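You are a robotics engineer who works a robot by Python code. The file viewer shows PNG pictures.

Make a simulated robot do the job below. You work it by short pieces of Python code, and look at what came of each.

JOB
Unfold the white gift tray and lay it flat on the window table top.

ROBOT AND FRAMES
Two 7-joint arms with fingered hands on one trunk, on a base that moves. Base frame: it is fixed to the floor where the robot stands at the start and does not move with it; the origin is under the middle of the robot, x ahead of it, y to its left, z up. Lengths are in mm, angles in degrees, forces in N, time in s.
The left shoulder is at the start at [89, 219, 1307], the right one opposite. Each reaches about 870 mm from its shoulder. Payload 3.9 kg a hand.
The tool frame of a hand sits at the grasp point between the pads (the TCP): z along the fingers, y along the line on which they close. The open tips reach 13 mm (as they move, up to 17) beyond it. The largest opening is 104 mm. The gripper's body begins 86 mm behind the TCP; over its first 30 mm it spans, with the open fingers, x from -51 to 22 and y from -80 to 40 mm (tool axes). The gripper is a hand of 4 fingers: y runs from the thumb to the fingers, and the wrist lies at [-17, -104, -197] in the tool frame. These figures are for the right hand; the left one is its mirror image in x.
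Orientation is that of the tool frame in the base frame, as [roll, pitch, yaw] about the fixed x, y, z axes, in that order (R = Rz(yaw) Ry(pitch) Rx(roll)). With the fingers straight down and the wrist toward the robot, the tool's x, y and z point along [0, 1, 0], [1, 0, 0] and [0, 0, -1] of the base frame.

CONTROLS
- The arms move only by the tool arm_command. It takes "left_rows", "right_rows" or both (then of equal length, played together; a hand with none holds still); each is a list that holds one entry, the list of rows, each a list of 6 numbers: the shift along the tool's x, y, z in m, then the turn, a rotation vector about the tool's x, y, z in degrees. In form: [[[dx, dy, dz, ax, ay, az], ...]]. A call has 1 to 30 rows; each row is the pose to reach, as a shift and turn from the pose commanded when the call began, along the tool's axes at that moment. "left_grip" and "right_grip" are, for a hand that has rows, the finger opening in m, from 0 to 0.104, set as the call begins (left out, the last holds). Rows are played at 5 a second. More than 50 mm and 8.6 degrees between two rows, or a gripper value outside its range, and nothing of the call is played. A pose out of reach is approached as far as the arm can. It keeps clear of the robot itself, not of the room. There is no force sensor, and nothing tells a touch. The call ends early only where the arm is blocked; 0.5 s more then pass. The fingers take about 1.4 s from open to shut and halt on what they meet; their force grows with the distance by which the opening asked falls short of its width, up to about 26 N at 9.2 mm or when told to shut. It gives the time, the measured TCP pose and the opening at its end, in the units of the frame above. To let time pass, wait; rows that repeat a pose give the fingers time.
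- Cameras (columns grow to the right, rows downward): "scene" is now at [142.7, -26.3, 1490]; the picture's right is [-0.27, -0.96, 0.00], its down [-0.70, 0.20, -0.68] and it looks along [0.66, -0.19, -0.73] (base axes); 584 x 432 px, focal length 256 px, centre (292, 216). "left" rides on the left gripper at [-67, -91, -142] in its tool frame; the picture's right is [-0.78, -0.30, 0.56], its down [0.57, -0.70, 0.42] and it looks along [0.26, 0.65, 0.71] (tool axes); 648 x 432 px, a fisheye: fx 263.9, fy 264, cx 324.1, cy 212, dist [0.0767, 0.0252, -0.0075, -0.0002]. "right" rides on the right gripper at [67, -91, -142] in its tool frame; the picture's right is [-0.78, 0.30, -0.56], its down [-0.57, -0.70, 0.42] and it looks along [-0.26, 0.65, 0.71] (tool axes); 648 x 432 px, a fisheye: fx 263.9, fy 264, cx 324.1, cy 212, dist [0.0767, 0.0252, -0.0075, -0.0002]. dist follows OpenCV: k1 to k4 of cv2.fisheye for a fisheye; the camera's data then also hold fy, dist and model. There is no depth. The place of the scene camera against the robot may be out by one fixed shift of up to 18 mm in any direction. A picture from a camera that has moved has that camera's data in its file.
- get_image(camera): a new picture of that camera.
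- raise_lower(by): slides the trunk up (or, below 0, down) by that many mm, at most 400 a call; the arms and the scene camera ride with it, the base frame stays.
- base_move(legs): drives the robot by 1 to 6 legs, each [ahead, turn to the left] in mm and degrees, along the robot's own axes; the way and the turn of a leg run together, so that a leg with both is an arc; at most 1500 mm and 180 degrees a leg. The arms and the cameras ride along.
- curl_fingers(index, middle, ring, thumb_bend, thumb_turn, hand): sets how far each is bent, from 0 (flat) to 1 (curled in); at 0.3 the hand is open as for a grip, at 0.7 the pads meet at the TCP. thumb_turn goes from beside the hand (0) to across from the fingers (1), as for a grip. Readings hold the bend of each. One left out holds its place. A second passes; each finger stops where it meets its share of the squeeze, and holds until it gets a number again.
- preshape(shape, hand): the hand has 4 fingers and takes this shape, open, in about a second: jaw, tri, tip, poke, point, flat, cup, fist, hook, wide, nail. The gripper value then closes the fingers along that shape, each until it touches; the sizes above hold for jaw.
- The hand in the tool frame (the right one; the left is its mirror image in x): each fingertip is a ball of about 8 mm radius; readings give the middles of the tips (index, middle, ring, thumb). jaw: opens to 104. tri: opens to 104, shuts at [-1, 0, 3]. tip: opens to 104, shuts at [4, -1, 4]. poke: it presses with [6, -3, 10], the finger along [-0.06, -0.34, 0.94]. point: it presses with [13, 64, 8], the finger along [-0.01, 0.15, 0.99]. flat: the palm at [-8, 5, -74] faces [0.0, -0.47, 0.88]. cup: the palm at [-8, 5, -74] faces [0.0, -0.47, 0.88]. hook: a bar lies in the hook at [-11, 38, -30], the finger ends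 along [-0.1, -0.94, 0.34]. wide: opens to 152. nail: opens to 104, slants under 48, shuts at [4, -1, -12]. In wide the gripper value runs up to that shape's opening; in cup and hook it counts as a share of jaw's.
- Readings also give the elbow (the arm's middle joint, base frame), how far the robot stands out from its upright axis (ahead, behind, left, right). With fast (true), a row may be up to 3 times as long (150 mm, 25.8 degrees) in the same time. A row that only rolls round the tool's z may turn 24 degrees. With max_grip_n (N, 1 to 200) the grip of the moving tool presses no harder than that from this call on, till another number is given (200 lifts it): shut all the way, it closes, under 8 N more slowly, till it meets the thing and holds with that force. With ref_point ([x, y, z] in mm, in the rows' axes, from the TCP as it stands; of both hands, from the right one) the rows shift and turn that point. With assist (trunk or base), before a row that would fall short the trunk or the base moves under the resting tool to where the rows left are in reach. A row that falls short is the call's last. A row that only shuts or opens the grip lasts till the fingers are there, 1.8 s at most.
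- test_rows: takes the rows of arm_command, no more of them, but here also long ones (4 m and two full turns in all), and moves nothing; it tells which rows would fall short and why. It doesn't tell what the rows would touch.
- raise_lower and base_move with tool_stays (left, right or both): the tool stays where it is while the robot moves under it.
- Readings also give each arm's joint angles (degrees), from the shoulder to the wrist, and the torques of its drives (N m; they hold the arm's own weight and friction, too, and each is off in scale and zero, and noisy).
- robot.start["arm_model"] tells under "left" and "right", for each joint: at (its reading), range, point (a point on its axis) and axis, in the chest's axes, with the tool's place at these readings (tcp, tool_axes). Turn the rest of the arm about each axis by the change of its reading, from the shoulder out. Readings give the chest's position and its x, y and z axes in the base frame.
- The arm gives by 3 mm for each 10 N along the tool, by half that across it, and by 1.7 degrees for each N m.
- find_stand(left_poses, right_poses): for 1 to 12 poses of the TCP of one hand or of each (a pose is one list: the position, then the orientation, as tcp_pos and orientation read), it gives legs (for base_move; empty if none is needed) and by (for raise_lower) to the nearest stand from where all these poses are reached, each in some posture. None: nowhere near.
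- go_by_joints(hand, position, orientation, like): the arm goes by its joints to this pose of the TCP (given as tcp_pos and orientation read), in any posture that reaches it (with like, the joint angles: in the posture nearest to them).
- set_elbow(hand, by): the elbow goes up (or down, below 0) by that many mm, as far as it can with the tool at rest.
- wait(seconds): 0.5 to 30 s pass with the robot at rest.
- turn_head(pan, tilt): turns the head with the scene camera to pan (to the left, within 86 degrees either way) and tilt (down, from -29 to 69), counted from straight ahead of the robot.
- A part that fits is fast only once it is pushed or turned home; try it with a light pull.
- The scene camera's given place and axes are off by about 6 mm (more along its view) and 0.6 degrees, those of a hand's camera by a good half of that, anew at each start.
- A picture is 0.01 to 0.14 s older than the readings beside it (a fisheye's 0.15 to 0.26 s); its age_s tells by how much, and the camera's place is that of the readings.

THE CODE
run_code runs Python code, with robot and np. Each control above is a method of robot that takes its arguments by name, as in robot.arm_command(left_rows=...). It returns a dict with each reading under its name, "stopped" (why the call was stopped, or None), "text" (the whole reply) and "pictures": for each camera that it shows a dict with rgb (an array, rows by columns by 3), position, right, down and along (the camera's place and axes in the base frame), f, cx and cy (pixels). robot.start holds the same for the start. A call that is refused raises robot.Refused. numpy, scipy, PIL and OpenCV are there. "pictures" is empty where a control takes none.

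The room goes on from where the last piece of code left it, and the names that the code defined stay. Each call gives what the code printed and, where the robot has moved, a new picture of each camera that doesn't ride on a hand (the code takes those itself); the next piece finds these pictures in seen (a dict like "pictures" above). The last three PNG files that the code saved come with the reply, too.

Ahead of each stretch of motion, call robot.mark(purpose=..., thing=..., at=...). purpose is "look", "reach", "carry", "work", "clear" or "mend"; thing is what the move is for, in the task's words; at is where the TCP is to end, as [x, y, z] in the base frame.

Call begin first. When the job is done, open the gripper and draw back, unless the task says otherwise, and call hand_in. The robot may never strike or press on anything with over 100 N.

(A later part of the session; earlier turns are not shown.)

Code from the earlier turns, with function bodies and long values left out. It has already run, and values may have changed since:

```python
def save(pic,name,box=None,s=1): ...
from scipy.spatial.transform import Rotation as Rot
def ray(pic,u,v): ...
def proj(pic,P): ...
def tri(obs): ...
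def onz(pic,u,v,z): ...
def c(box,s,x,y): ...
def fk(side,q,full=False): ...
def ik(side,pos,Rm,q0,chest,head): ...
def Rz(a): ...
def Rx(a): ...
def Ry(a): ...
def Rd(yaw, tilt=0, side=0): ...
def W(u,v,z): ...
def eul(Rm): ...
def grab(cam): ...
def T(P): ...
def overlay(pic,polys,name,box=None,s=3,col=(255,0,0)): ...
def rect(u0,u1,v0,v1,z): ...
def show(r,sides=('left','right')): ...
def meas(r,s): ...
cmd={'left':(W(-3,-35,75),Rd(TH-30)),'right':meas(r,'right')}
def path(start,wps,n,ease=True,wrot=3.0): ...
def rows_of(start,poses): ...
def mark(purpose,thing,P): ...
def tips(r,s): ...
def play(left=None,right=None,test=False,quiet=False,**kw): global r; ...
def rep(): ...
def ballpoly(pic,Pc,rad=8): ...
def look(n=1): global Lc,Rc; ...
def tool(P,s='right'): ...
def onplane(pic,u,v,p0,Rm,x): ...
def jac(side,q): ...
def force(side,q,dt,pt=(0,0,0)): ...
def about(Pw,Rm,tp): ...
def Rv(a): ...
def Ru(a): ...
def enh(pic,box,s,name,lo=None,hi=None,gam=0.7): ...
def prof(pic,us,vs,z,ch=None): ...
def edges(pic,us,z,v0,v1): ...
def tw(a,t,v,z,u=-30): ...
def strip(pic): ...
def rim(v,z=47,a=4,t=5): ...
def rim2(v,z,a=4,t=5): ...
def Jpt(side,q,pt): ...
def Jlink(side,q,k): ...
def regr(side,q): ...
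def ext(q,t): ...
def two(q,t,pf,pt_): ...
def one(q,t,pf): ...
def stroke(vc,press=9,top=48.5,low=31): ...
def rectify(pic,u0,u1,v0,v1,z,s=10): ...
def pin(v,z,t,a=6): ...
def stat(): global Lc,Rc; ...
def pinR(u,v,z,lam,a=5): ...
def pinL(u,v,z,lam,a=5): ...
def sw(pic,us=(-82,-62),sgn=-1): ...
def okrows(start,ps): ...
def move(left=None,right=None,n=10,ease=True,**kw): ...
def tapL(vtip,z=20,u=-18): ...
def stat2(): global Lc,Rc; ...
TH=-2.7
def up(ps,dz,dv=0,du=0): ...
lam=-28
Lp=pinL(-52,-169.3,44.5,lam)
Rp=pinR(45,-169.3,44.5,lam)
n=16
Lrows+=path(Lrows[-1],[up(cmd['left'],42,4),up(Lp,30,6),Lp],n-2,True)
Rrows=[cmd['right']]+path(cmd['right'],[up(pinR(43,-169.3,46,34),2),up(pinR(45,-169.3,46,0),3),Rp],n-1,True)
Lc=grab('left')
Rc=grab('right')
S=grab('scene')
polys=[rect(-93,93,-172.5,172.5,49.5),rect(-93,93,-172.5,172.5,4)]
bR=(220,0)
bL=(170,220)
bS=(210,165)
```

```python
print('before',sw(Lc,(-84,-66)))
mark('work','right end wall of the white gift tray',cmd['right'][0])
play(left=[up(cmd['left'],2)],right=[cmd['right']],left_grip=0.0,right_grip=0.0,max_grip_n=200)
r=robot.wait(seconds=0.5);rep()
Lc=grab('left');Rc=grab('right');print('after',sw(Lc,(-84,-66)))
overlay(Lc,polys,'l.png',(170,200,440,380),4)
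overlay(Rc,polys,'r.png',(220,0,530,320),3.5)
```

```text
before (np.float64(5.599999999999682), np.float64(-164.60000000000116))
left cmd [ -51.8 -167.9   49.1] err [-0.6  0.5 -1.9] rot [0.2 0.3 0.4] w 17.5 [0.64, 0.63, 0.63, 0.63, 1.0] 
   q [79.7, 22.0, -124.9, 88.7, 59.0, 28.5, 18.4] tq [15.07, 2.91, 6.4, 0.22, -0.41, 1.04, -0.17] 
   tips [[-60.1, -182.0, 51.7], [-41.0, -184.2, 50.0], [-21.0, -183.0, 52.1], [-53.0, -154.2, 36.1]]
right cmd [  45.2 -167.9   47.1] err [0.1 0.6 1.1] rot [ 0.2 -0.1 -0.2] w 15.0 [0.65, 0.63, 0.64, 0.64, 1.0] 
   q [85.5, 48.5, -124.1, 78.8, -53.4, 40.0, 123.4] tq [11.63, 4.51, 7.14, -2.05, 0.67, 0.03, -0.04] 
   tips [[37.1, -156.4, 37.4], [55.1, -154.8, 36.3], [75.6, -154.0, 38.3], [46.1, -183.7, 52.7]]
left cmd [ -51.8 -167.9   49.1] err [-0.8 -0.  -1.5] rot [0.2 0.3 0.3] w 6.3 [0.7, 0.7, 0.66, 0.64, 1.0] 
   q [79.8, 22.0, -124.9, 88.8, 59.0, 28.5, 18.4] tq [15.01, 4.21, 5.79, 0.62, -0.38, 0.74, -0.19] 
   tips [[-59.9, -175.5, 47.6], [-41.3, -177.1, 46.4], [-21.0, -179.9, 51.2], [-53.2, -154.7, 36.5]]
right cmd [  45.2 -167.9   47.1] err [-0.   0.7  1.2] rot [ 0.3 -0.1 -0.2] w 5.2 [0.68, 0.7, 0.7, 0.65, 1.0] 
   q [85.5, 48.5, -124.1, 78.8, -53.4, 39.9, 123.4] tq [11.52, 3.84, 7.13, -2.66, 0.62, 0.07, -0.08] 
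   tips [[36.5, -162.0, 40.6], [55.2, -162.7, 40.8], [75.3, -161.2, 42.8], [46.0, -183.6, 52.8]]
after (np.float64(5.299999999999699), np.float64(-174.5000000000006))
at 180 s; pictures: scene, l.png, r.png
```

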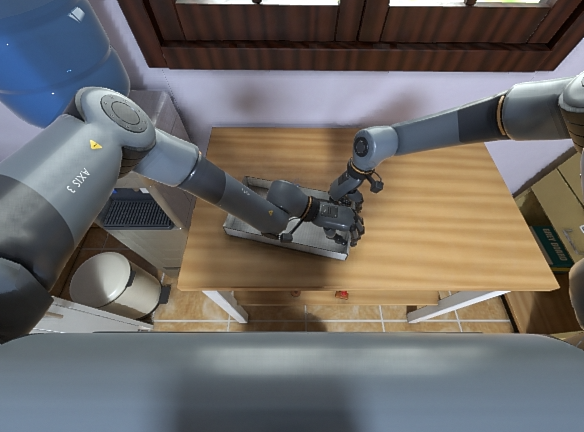

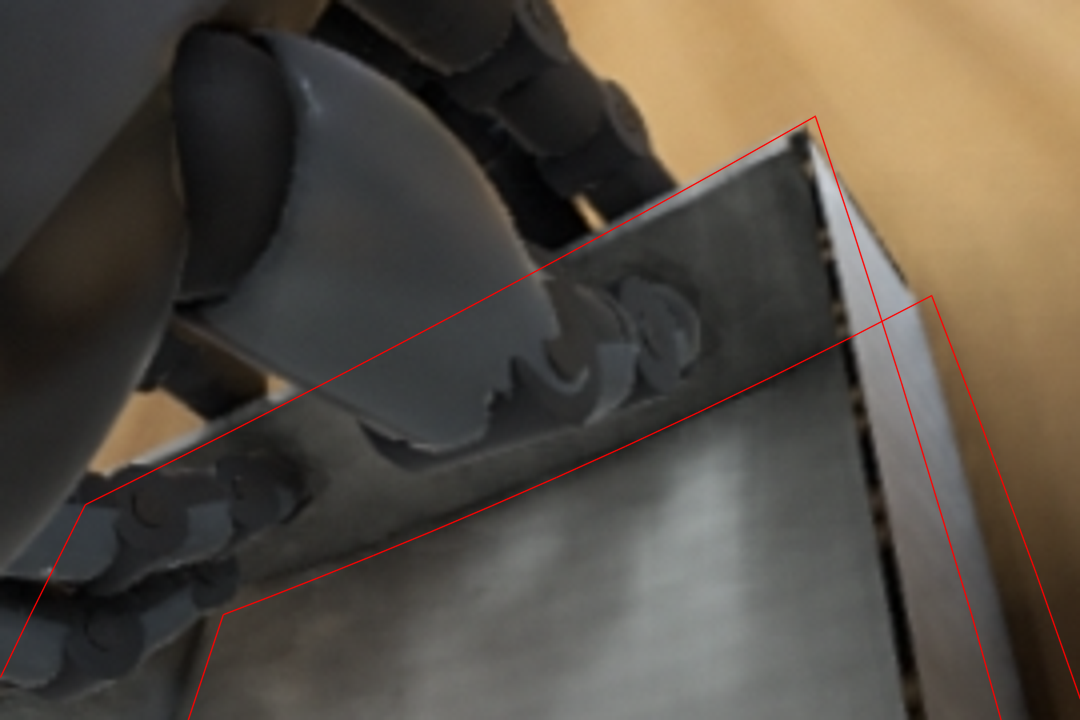

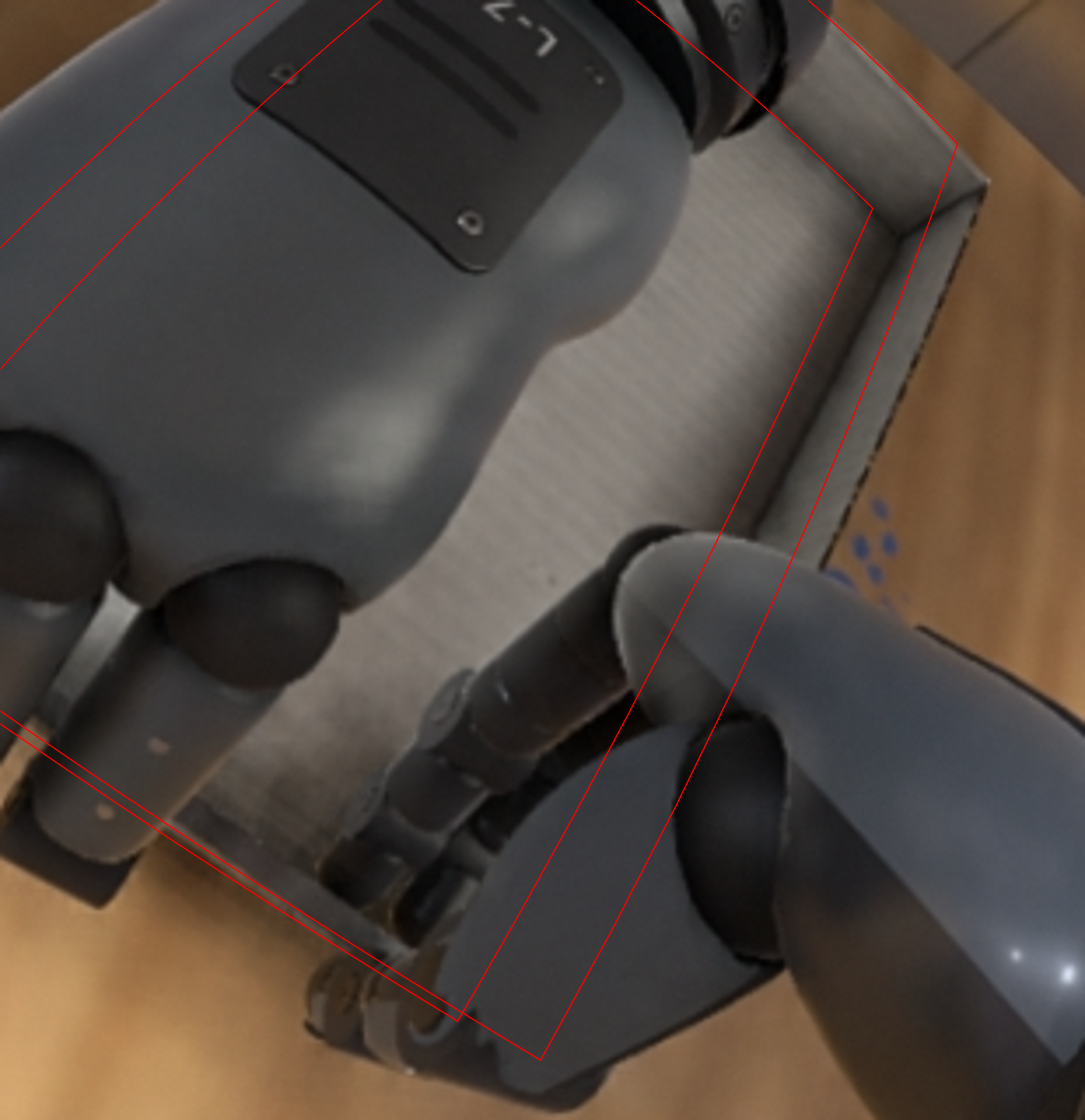

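```python
def rotabout(ps,P0,axis,deg):
    Rm=Rot.from_rotvec(np.radians(deg)*np.array(axis)/np.linalg.norm(axis)).as_matrix()
    return (P0+Rm@(ps[0]-P0),Rm@ps[1])
ax=Rz(TH-4.4)@np.array([1,0,0]);P0=W(0,-169.5,46)
print('corner',T(onz(Lc,*c((170,200),4,808,127),861.5)),T(onz(Lc,*c((170,200),4,808,127),866)))
L0,R0=cmd['left'],cmd['right']
angs=np.linspace(3,24,8)
mark('work','inner wall of the right end',rotabout(R0,P0,ax,24)[0])
play(left=[rotabout(L0,P0,ax,a) for a in angs],right=[rotabout(R0,P0,ax,a) for a in angs])
Lc=grab('left');Rc=grab('right');print('after',sw(Lc,(-84,-66)))
overlay(Lc,polys,'l.png',(170,170,440,380),4)
save(Rc,'r.png',(180,120,460,340),4)
```

```text
corner [ -91.3 -170.4   49.5] [ -92.4 -162.7   54. ]
left cmd [ -51.9 -169.    47.9] err [ 0.  -0.2 -1.5] rot [-0.3  0.1 -0.1] w 1.6 [0.71, 0.71, 0.7, 0.66, 1.0] 
   q [94.5, 14.5, -127.7, 93.7, 62.6, 7.3, 28.5] tq [14.94, 5.64, 6.25, -1.47, -0.45, 0.65, -0.24] 
   tips [[-58.7, -173.2, 44.1], [-40.2, -175.1, 43.0], [-21.5, -177.8, 46.2], [-52.9, -157.6, 43.3]]
right cmd [  45.2 -168.8   49.1] err [-0.4  0.1 -0.1] rot [-0.1  0.1 -0.2] w 1.7 [0.71, 0.71, 0.71, 0.66, 1.0] 
   q [65.9, 63.6, -105.4, 83.9, -38.6, 35.0, 92.6] tq [9.24, 4.66, 7.62, 0.68, 0.63, 0.08, 0.02] 
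   tips [[37.3, -162.5, 44.9], [55.4, -163.5, 45.7], [74.5, -165.6, 47.1], [45.8, -179.6, 48.1]]
after (np.float64(2.9999999999998295), np.float64(-169.60000000000088))
at 182 s; pictures: scene, l.png, r.png
```

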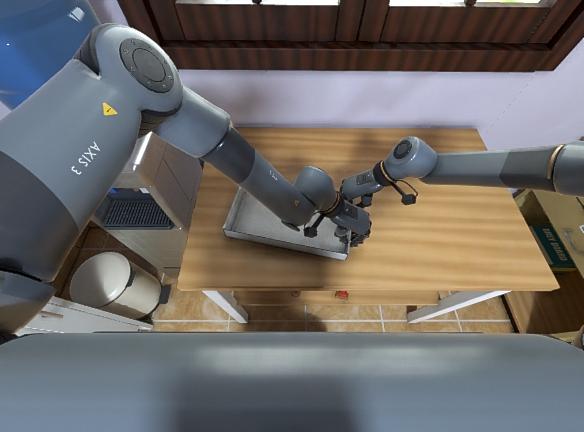

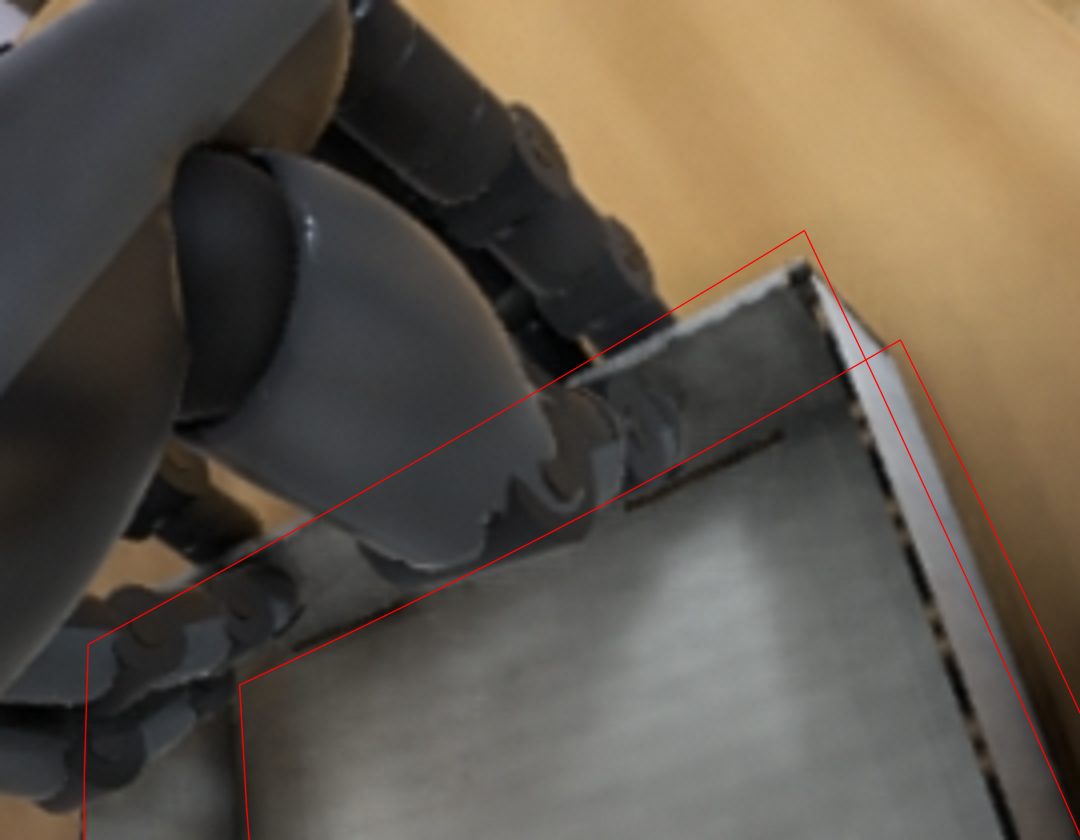

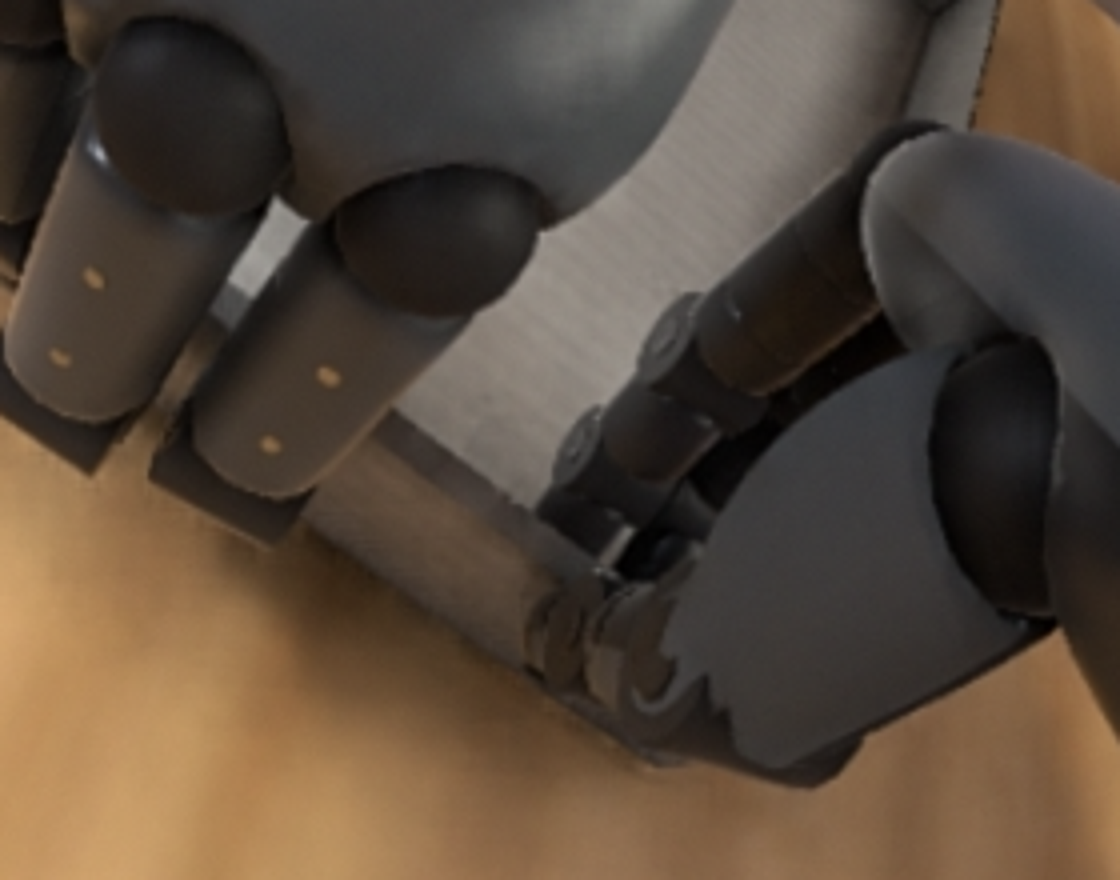

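```python
S=grab('scene')
bL=(170,170)
for z in (860,862,864):
    print(z-812,[T(onz(Lc,*c(bL,4,x,y),z)) for x,y in [(806,262),(822,305),(1000,825)]], 'slots',[T(onz(Lc,*c(bL,4,x,y),z-42)) for x,y in [(783,436),(626,507),(410,600),(293,648)]])
overlay(S,polys,'s.png',(210,165,380,275),7)
overlay(Lc,polys,'l.png',None,2)
overlay(Rc,polys,'r.png',None,2)
```

```text
48 [array([ -90.8, -168. ,   48. ]), array([ -90.3, -159.5,   48. ]), array([-84.6, -82. ,  48. ])] slots [array([ -64.7, -165.6,    6. ]), array([ -28.3, -168.3,    6. ]), array([  30.9, -172. ,    6. ]), array([  70. , -174.2,    6. ])]
50 [array([ -91.2, -166.6,   50. ]), array([ -90.6, -158.1,   50. ]), array([-85. , -81.9,  50. ])] slots [array([ -65.3, -164.6,    8. ]), array([ -29.3, -167.2,    8. ]), array([  29.2, -170.9,    8. ]), array([  67.9, -173.1,    8. ])]
52 [array([ -91.6, -165.1,   52. ]), array([ -91. , -156.8,   52. ]), array([-85.5, -81.7,  52. ])] slots [array([ -65.9, -163.5,   10. ]), array([ -30.3, -166.1,   10. ]), array([  27.5, -169.7,   10. ]), array([  65.8, -171.9,   10. ])]
at 182 s; pictures: s.png, l.png, r.png
```

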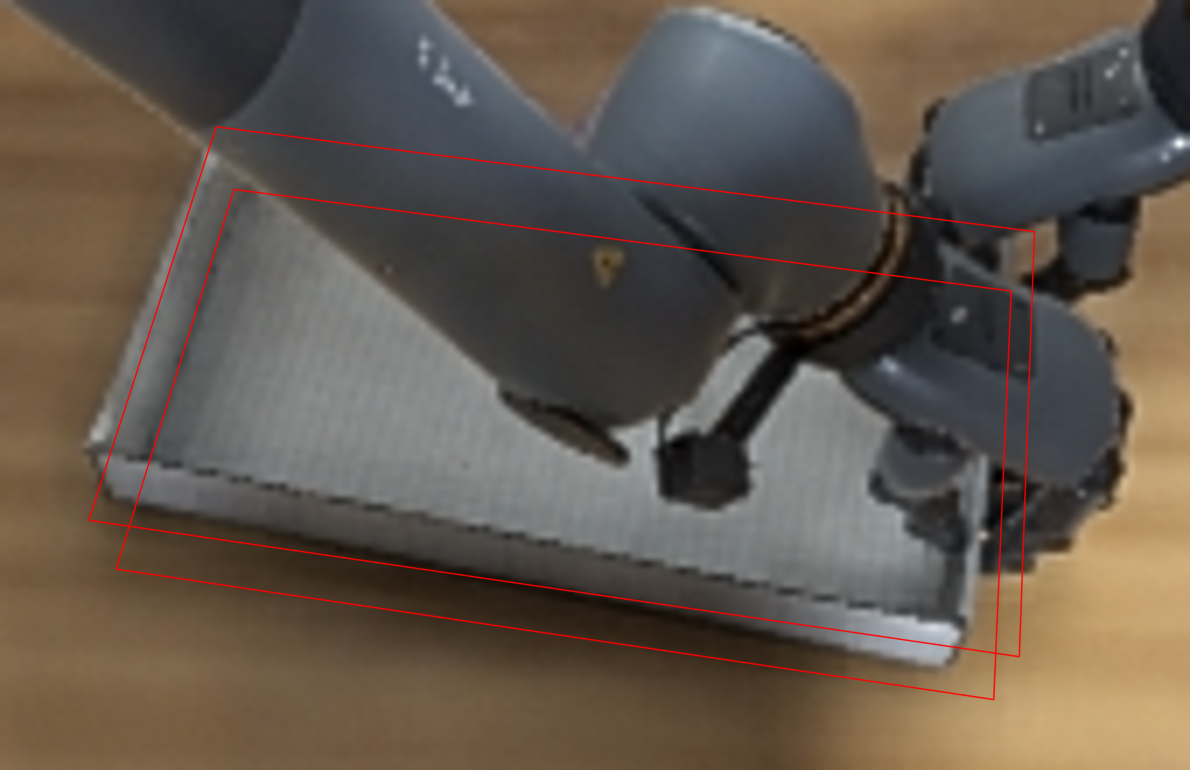

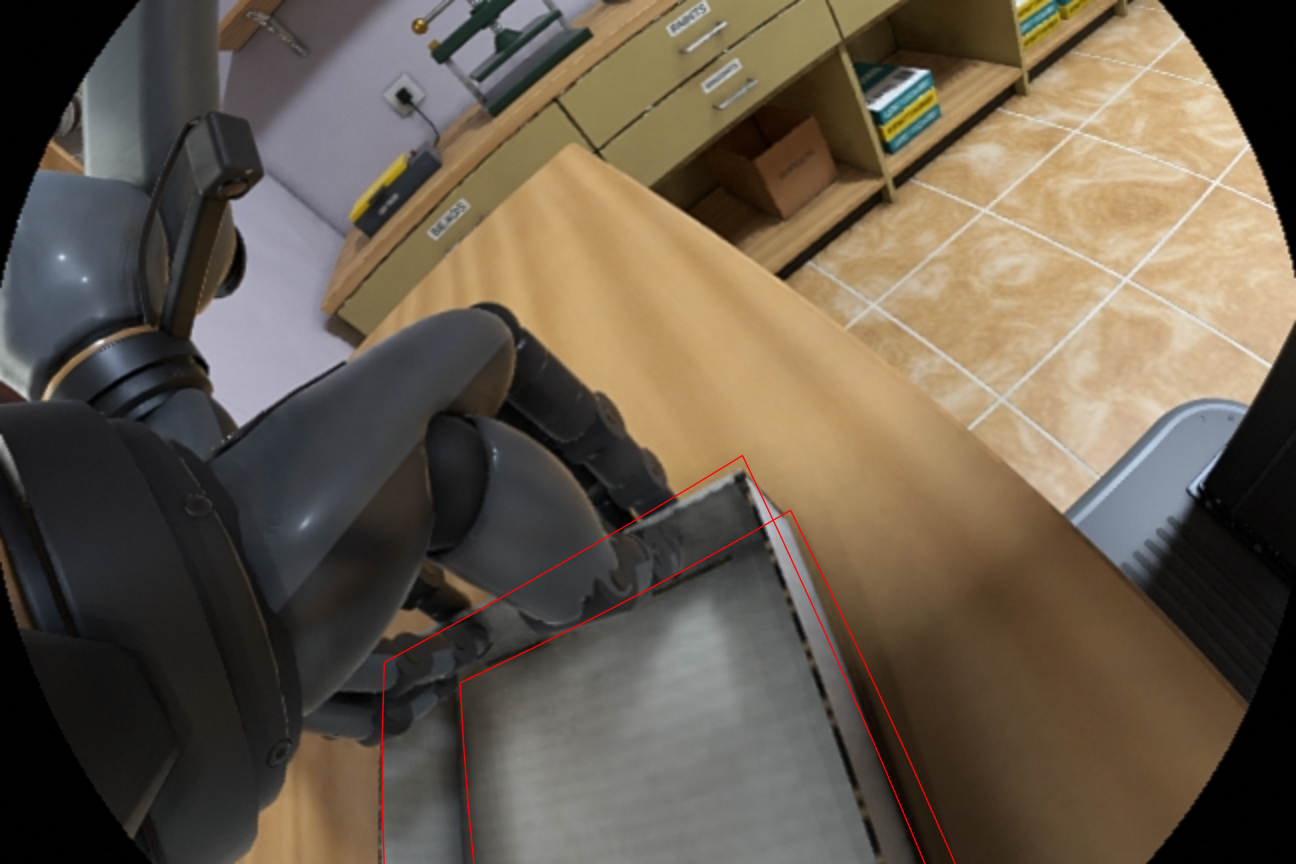

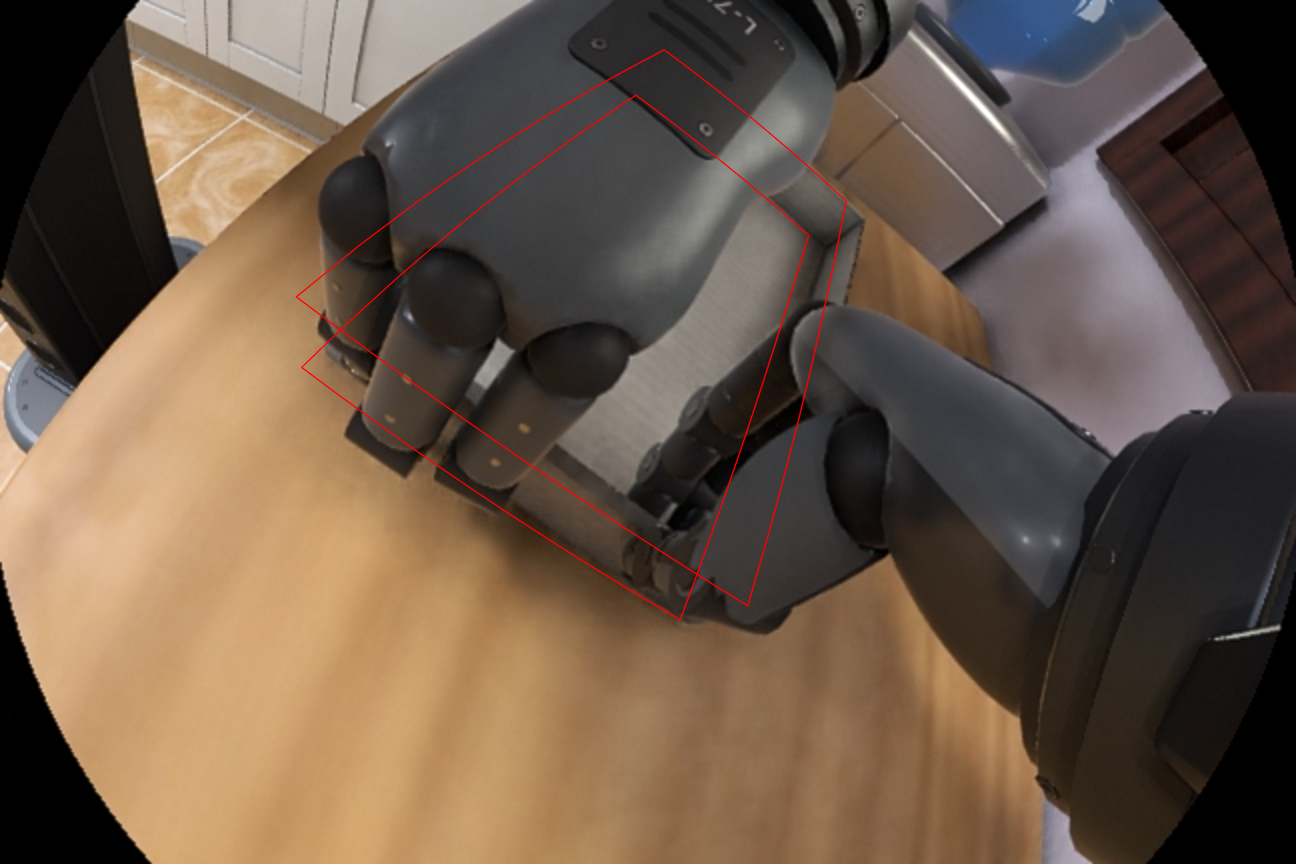

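```python
Pw=W(1.5,-168.7,0);TH=-6.6;C=Pw+Rz(TH)@np.array([0,166.5,0]);print(C,tips(r,'left'),tips(r,'right'))
Cn=np.array([775.9,-257.1,812]);THn=6.3
def slid(ps,t):
    Rm=Rz((THn-TH)*t);return (C+(Cn-C)*t+Rm@(ps[0]-C),Rm@ps[1])
n=9;ts=np.arange(1,n+1)/n;ts=0.35*ts+0.65*ts*ts*(3-2*ts)
Lr=[slid(cmd['left'],t) for t in ts];Rr=[slid(cmd['right'],t) for t in ts]
mark('carry','white gift tray',Rr[-1][0])
play(left=Lr,right=Rr,quiet=True)
C=Cn.copy();TH=THn;rep()
polys=[rect(-93,93,-172.5,172.5,49.5),rect(-93,93,-172.5,172.5,4)]
S=grab('scene');Lc=grab('left');Rc=grab('right')
overlay(Lc,polys,'l.png',None,2)
overlay(Rc,polys,'r.png',None,2)
```

```text
[ 746.  -184.4  812. ] [[ -59.8 -175.1   44.1]
 [ -41.2 -175.8   43. ]
 [ -22.3 -177.2   46.2]
 [ -55.  -159.2   43.3]] [[  35.3 -157.9   44.9]
 [  53.4 -157.6   45.7]
 [  72.7 -158.5   47.1]
 [  44.9 -174.4   48.1]]
left cmd [ -53.2 -170.4   47.9] err [-1.1 -1.2 -0.5] rot [-0.1  0.3 -0. ] w 1.5 [0.71, 0.71, 0.7, 0.66, 1.0] 
   q [97.1, -4.3, -132.7, 69.8, 66.7, 10.1, 50.3] tq [15.89, 7.14, 4.85, -5.04, -0.05, 0.35, -0.27] 
   tips [[-61.0, -176.0, 45.1], [-42.4, -176.7, 43.9], [-22.8, -176.9, 47.3], [-56.2, -160.1, 44.3]]
right cmd [  43.6 -163.6   49.1] err [-0.5 -0.7  1.1] rot [-0.  -0.2  0.2] w 2.1 [0.71, 0.71, 0.71, 0.66, 1.0] 
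   q [63.9, 55.9, -101.6, 58.4, -33.1, 57.6, 71.3] tq [10.83, 5.03, 7.15, -0.8, 0.9, 0.62, 0.08] 
   tips [[35.1, -158.8, 46.1], [53.3, -158.4, 46.9], [72.5, -159.1, 48.5], [44.9, -175.2, 49.3]]
at 185 s; pictures: scene, l.png, r.png
```

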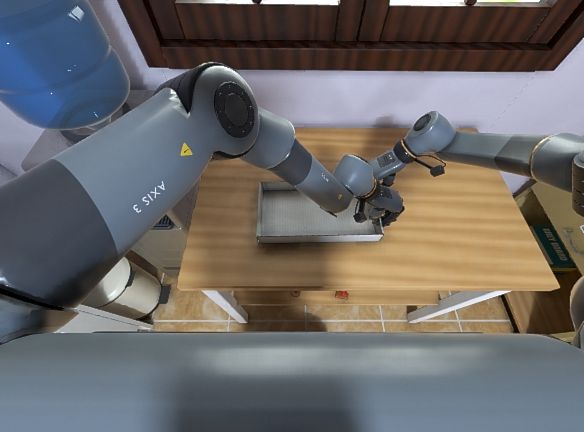

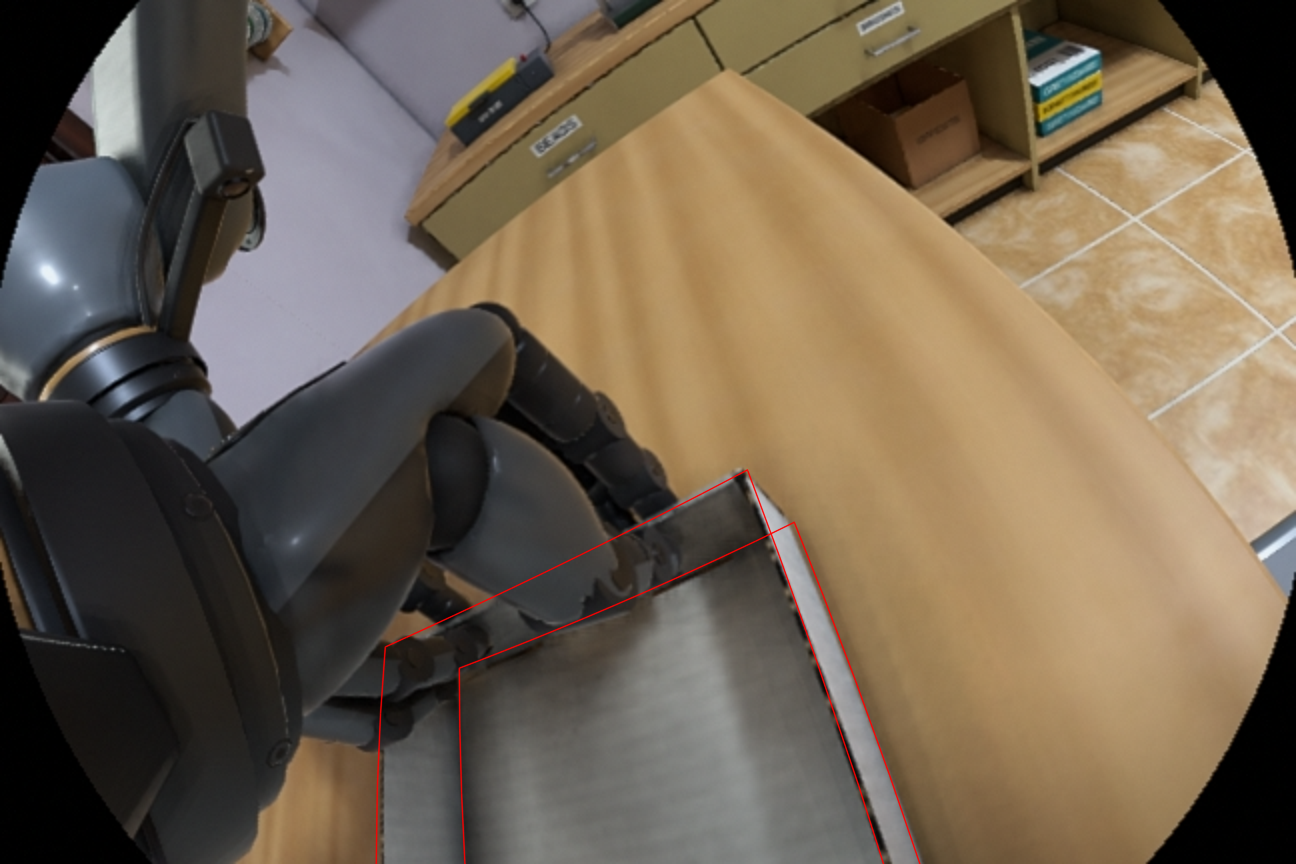

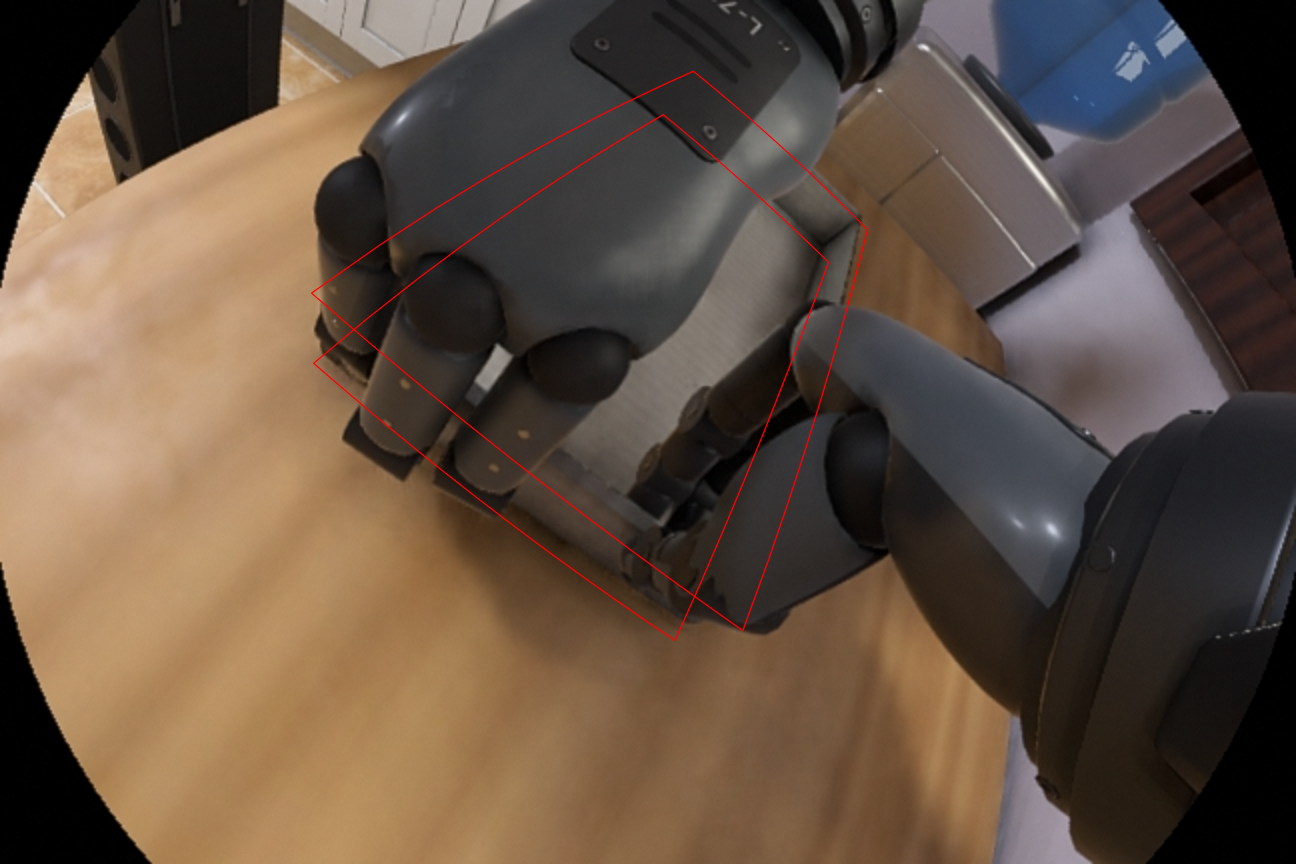

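```python
def holdL(u,v,z,yaw=-60): 
    Rm=Rd(TH+yaw,-1);Rm=Rm@Ry(-4)
    return (W(u,v,z),Rm)
H=holdL(8,5,14)
for t in [(-11,44,3),(11,44,4),(34,44,0),(0,-44,2)]: print(T(H[0]+H[1]@np.array(t)))
wps=[up(cmd['left'],22,2),up(holdL(-25,-90,75,-75),0),up(H,30),H]
move(left=wps,n=14,test=True)
```

```text
[ 20.3 -38.7  11. ]
[ 39.2 -27.7   8.5]
[ 59.3 -16.1  10.9]
[-14.1  43.1  12.8]
every row is in reach
left fingertips at the last pose, as now bent (base frame): [[780.0, -258.0, 822.0], [796.0, -249.0, 821.0], [812.0, -239.0, 824.0], [776.0, -241.0, 823.0]]
at 185 s; pictures: scene
```

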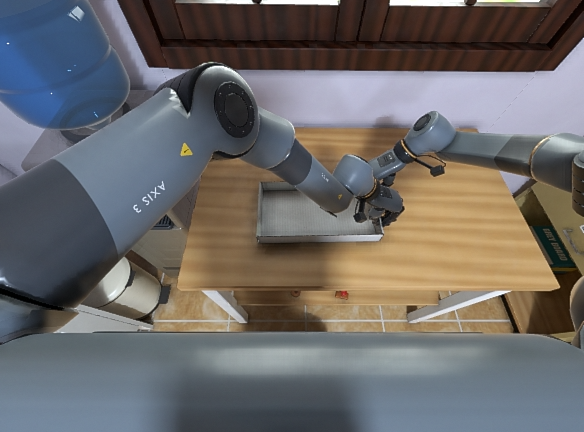

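```python
def holdL(u,v,z,yaw=-60): return (W(u,v,z),Rd(TH+yaw,1)@Ry(-4))
H=holdL(0,5,14.5)
wps=[up(cmd['left'],24,2),holdL(-25,-90,76,-75),up(H,30),H]
rows=[cmd['left']]+path(cmd['left'],wps,13,True)
mark('reach','floor of the white gift tray',H[0])
play(left=rows,left_grip=0.07)
S=grab('scene');Lc=grab('left');Rc=grab('right');print(sw(Lc,(-84,-40)))
overlay(Lc,polys,'l.png',None,2)
overlay(Rc,polys,'r.png',(120,110,460,350),3.5)
```

```text
left cmd [-0.   5.  14.5] err [-0.  -2.5  7.8] rot [ 0.1 -0.3  0.4] w 70.0 [0.43, 0.45, 0.43, 0.42, 0.99] 
   q [70.4, 31.6, -107.7, 89.0, 38.7, -16.8, 51.6] tq [7.78, 2.57, 0.11, 1.08, 0.22, -0.72, -0.34] 
   tips [[11.5, -39.8, 20.2], [29.6, -27.8, 19.0], [49.2, -16.7, 19.8], [-22.6, 42.2, 18.3]]
right cmd [  43.6 -163.6   49.1] err [-0.4  0.4 -0. ] rot [ 0.1 -0.1 -0.1] w 0.6 [0.7, 0.71, 0.72, 0.67, 1.0] 
   q [63.7, 55.7, -101.6, 58.0, -33.0, 57.6, 71.3] tq [12.04, 6.08, 7.9, -0.57, 0.86, 0.68, 0.04] 
   tips [[35.3, -157.6, 45.0], [53.4, -157.3, 45.8], [71.9, -159.4, 47.4], [45.0, -174.1, 48.2]]
(np.float64(4.999999999999716), np.float64(-168.50000000000094))
at 189 s; pictures: scene, l.png, r.png
```

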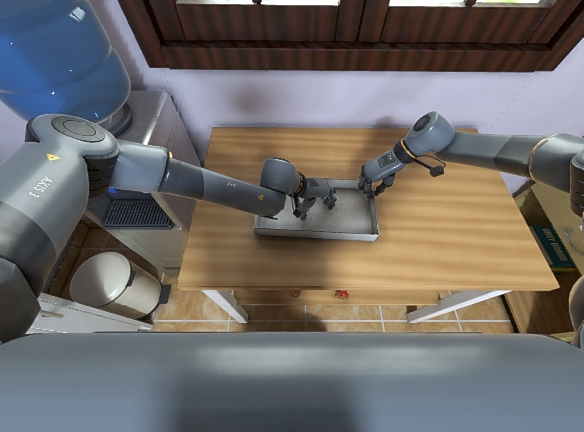

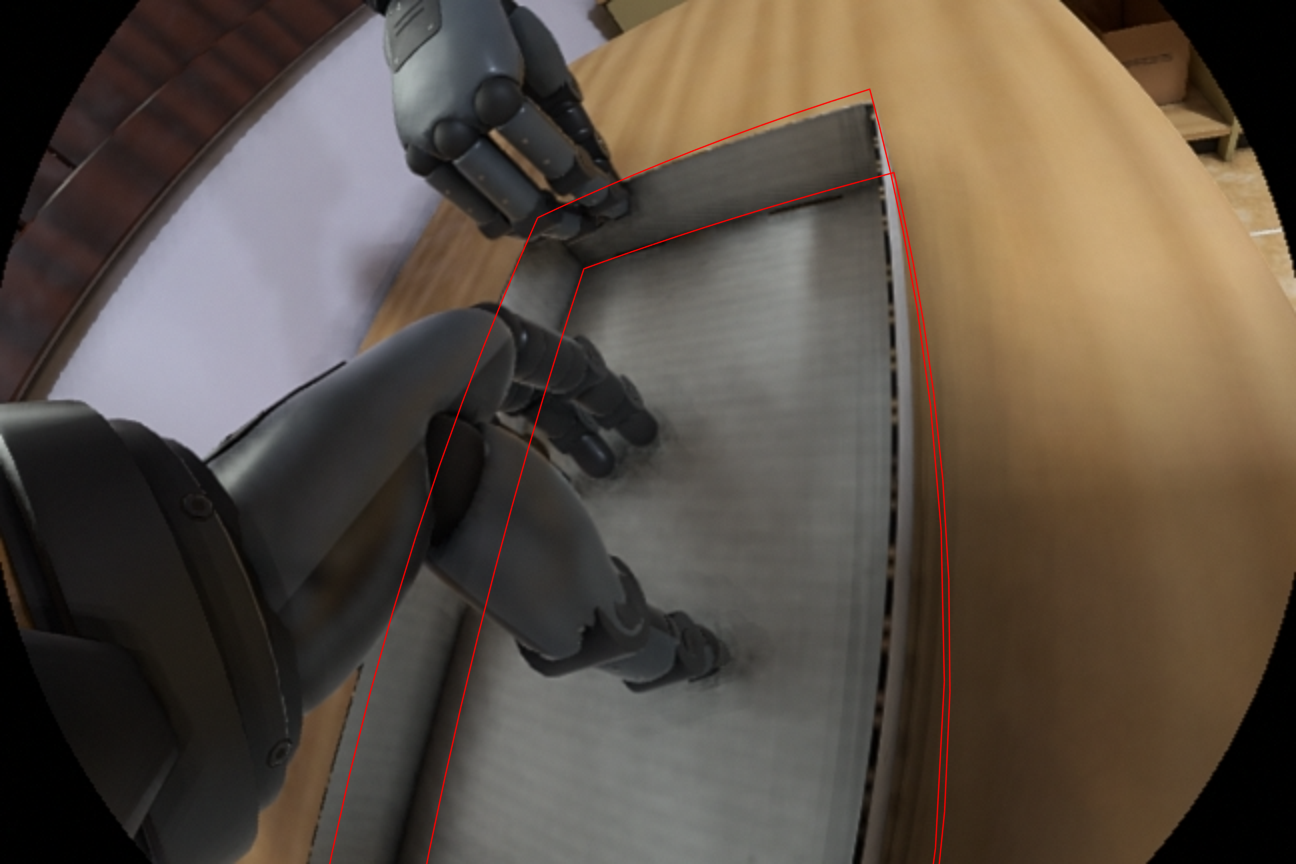

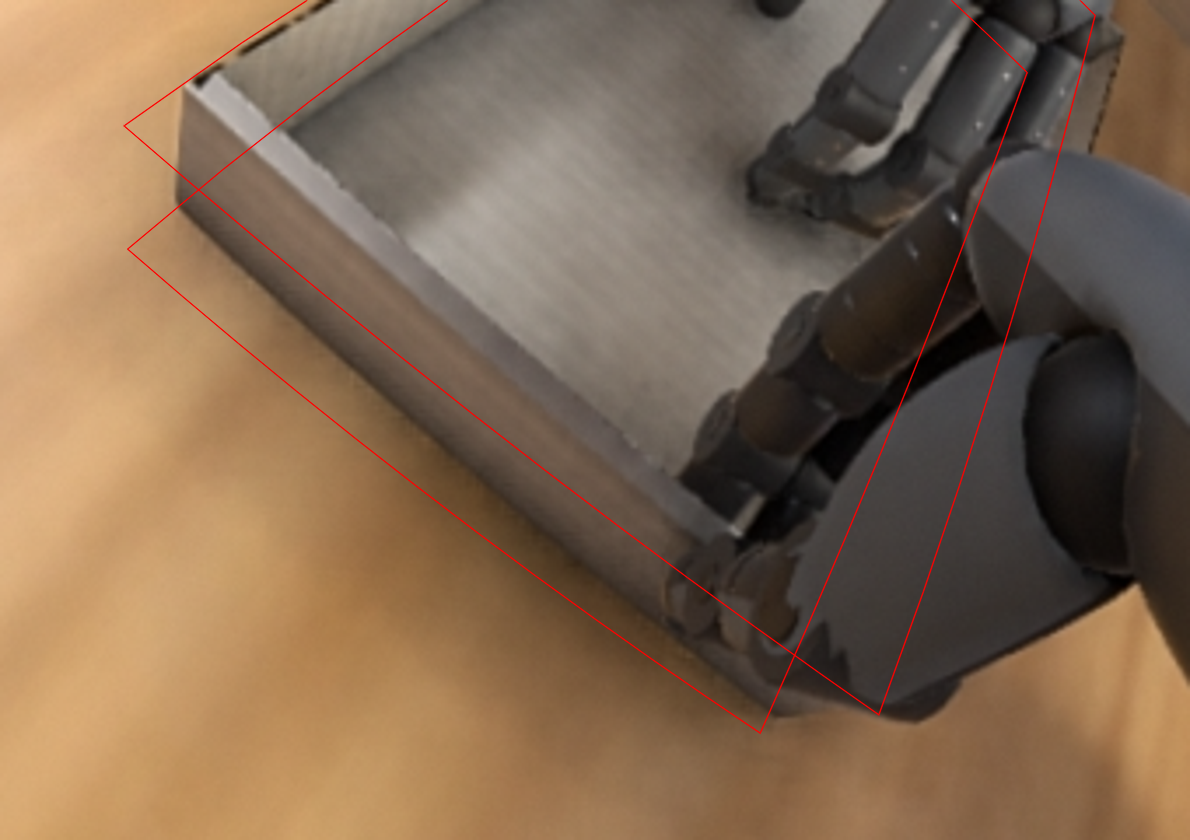

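```python
bR=(120,110)
save(Lc,'l.png',(270,35,460,140),6)
for z in (860,862,864): print(z-812,'R outer top',T(onz(Rc,*c(bR,3.5,183,84),z)),T(onz(Rc,*c(bR,3.5,560,440),z)),'R inner top',T(onz(Rc,*c(bR,3.5,218,72),z+4)),T(onz(Rc,*c(bR,3.5,640,445),z+4)))
print('R foot',T(onz(Rc,*c(bR,3.5,176,200),819)),T(onz(Rc,*c(bR,3.5,776,716),819)))
print('L',T(onz(Lc,432.5,51.5,865)),T(onz(Lc,316,91,865)),'slot',T(onz(Lc,421,98.5,821)),T(onz(Lc,384.5,106,821)),'near rim',T(onz(Lc,444.5,150,862)),T(onz(Lc,433,430,862)))
print([(T(p),e) for p,e in [tri([(Rc,*c(bR,3.5,218,72)),(Lc,432.5,51.5)])]])
```

```text
48 R outer top [ -93.6 -156.6   48. ] [   7.8 -164.8   48. ] R inner top [ -89.1 -151.8   52. ] [  20.5 -157.2   52. ]
50 R outer top [ -92.5 -157.8   50. ] [   7.5 -165.9   50. ] R inner top [ -88.  -153.1   54. ] [  20.1 -158.4   54. ]
52 R outer top [ -91.4 -159.    52. ] [   7.3 -167.    52. ] R inner top [ -87.  -154.4   56. ] [  19.7 -159.6   56. ]
R foot [ -93.1 -156.9    7. ] [  93.7 -167.7    7. ]
L [ -90.3 -154.    53. ] [  21.1 -157.5   53. ] slot [ -68. -156.    9.] [ -31.4 -160.3    9. ] near rim [-86.1 -50.3  50. ] [-80.7  82.5  50. ]
[(array([ -89.5, -152.7,   53.3]), array([1., 1.]))]
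at 189 s; pictures: l.png
```

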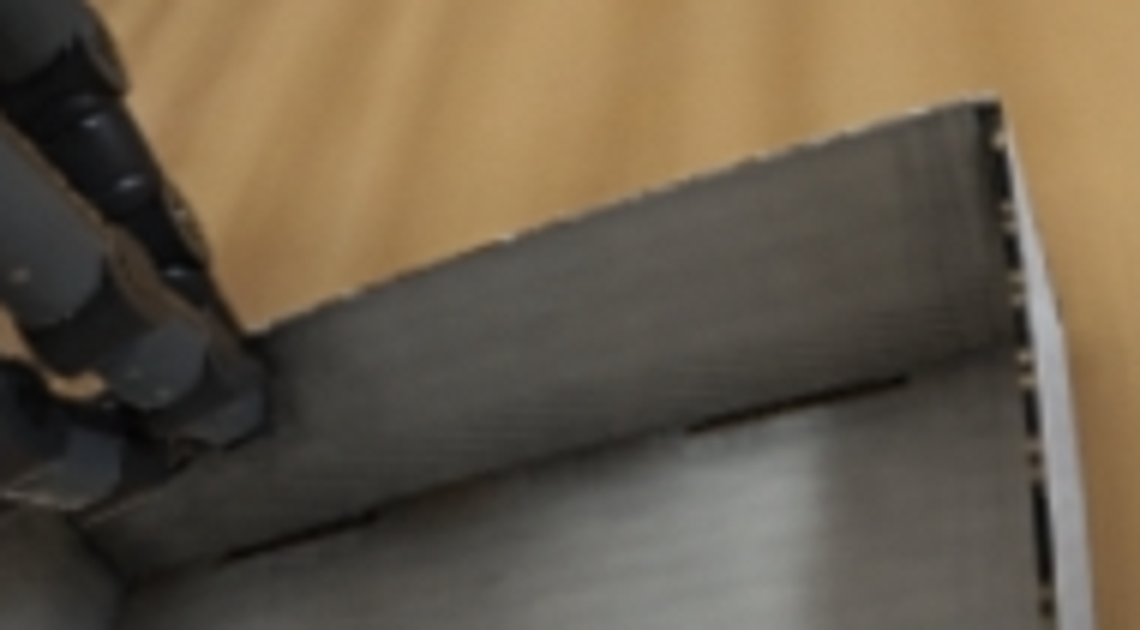

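```python
Pw=W(0.5,-165,0);TH=3.2;C=Pw+Rz(TH)@np.array([0,172.5,0]);print(C,tips(r,'right'))
polys=[rect(-93,93,-172.5,172.5,50),rect(-93,93,-172.5,172.5,6)]
def fR(u,v,z,lam,y=28,a=6): return about(W(u,v,z),Rv(a)@Ru(lam)@Rd(TH+90),(-11,y,4.3))
A=fR(12,-156,56.5,8);B=fR(12,-171,57.5,14);E=fR(12,-184,57.5,20)
rows=[cmd['right'],cmd['right']]+path(cmd['right'],[A],5,True)
rows+=path(A,[B,E],8,False)
mark('work','inner wall of the right end',E[0])
play(right=rows,right_grip=0.04)
Lc=grab('left');Rc=grab('right')
save(Lc,'l.png',(230,0,470,160),5)
overlay(Rc,polys,'r.png',(120,90,460,350),3.5)
```

```text
[ 784.9 -248.8  812. ] [[  34.3 -163.3   45. ]
 [  52.4 -161.9   45.8]
 [  71.  -163.    47.4]
 [  44.9 -179.2   48.2]]
left cmd [-9.7 -2.8 14.5] err [ 0.6 -0.6  8.6] rot [ 0.1 -0.7  0.1] w 69.5 [0.43, 0.43, 0.43, 0.44, 0.99] 
   q [70.0, 31.7, -107.6, 88.8, 38.2, -16.6, 51.4] tq [8.27, 0.81, 0.94, 0.84, 0.26, -0.3, -0.2] 
   tips [[4.5, -45.1, 21.1], [23.4, -34.0, 19.6], [41.0, -20.1, 20.9], [-33.3, 33.4, 19.3]]
right cmd [   0.5 -211.8   53.1] err [-0.7  1.   2.8] rot [-0.1 -0.2 -0.1] w 39.7 [0.55, 0.57, 0.55, 0.55, 1.0] 
   q [47.5, 62.7, -92.1, 56.7, -10.9, 68.7, 56.0] tq [9.65, 7.47, 6.05, -1.88, 0.51, 0.26, -0.02] 
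   tips [[-8.3, -182.9, 61.7], [11.1, -185.0, 60.8], [32.7, -184.8, 62.4], [-1.4, -237.1, 44.0]]
at 194 s; pictures: scene, l.png, r.png
```

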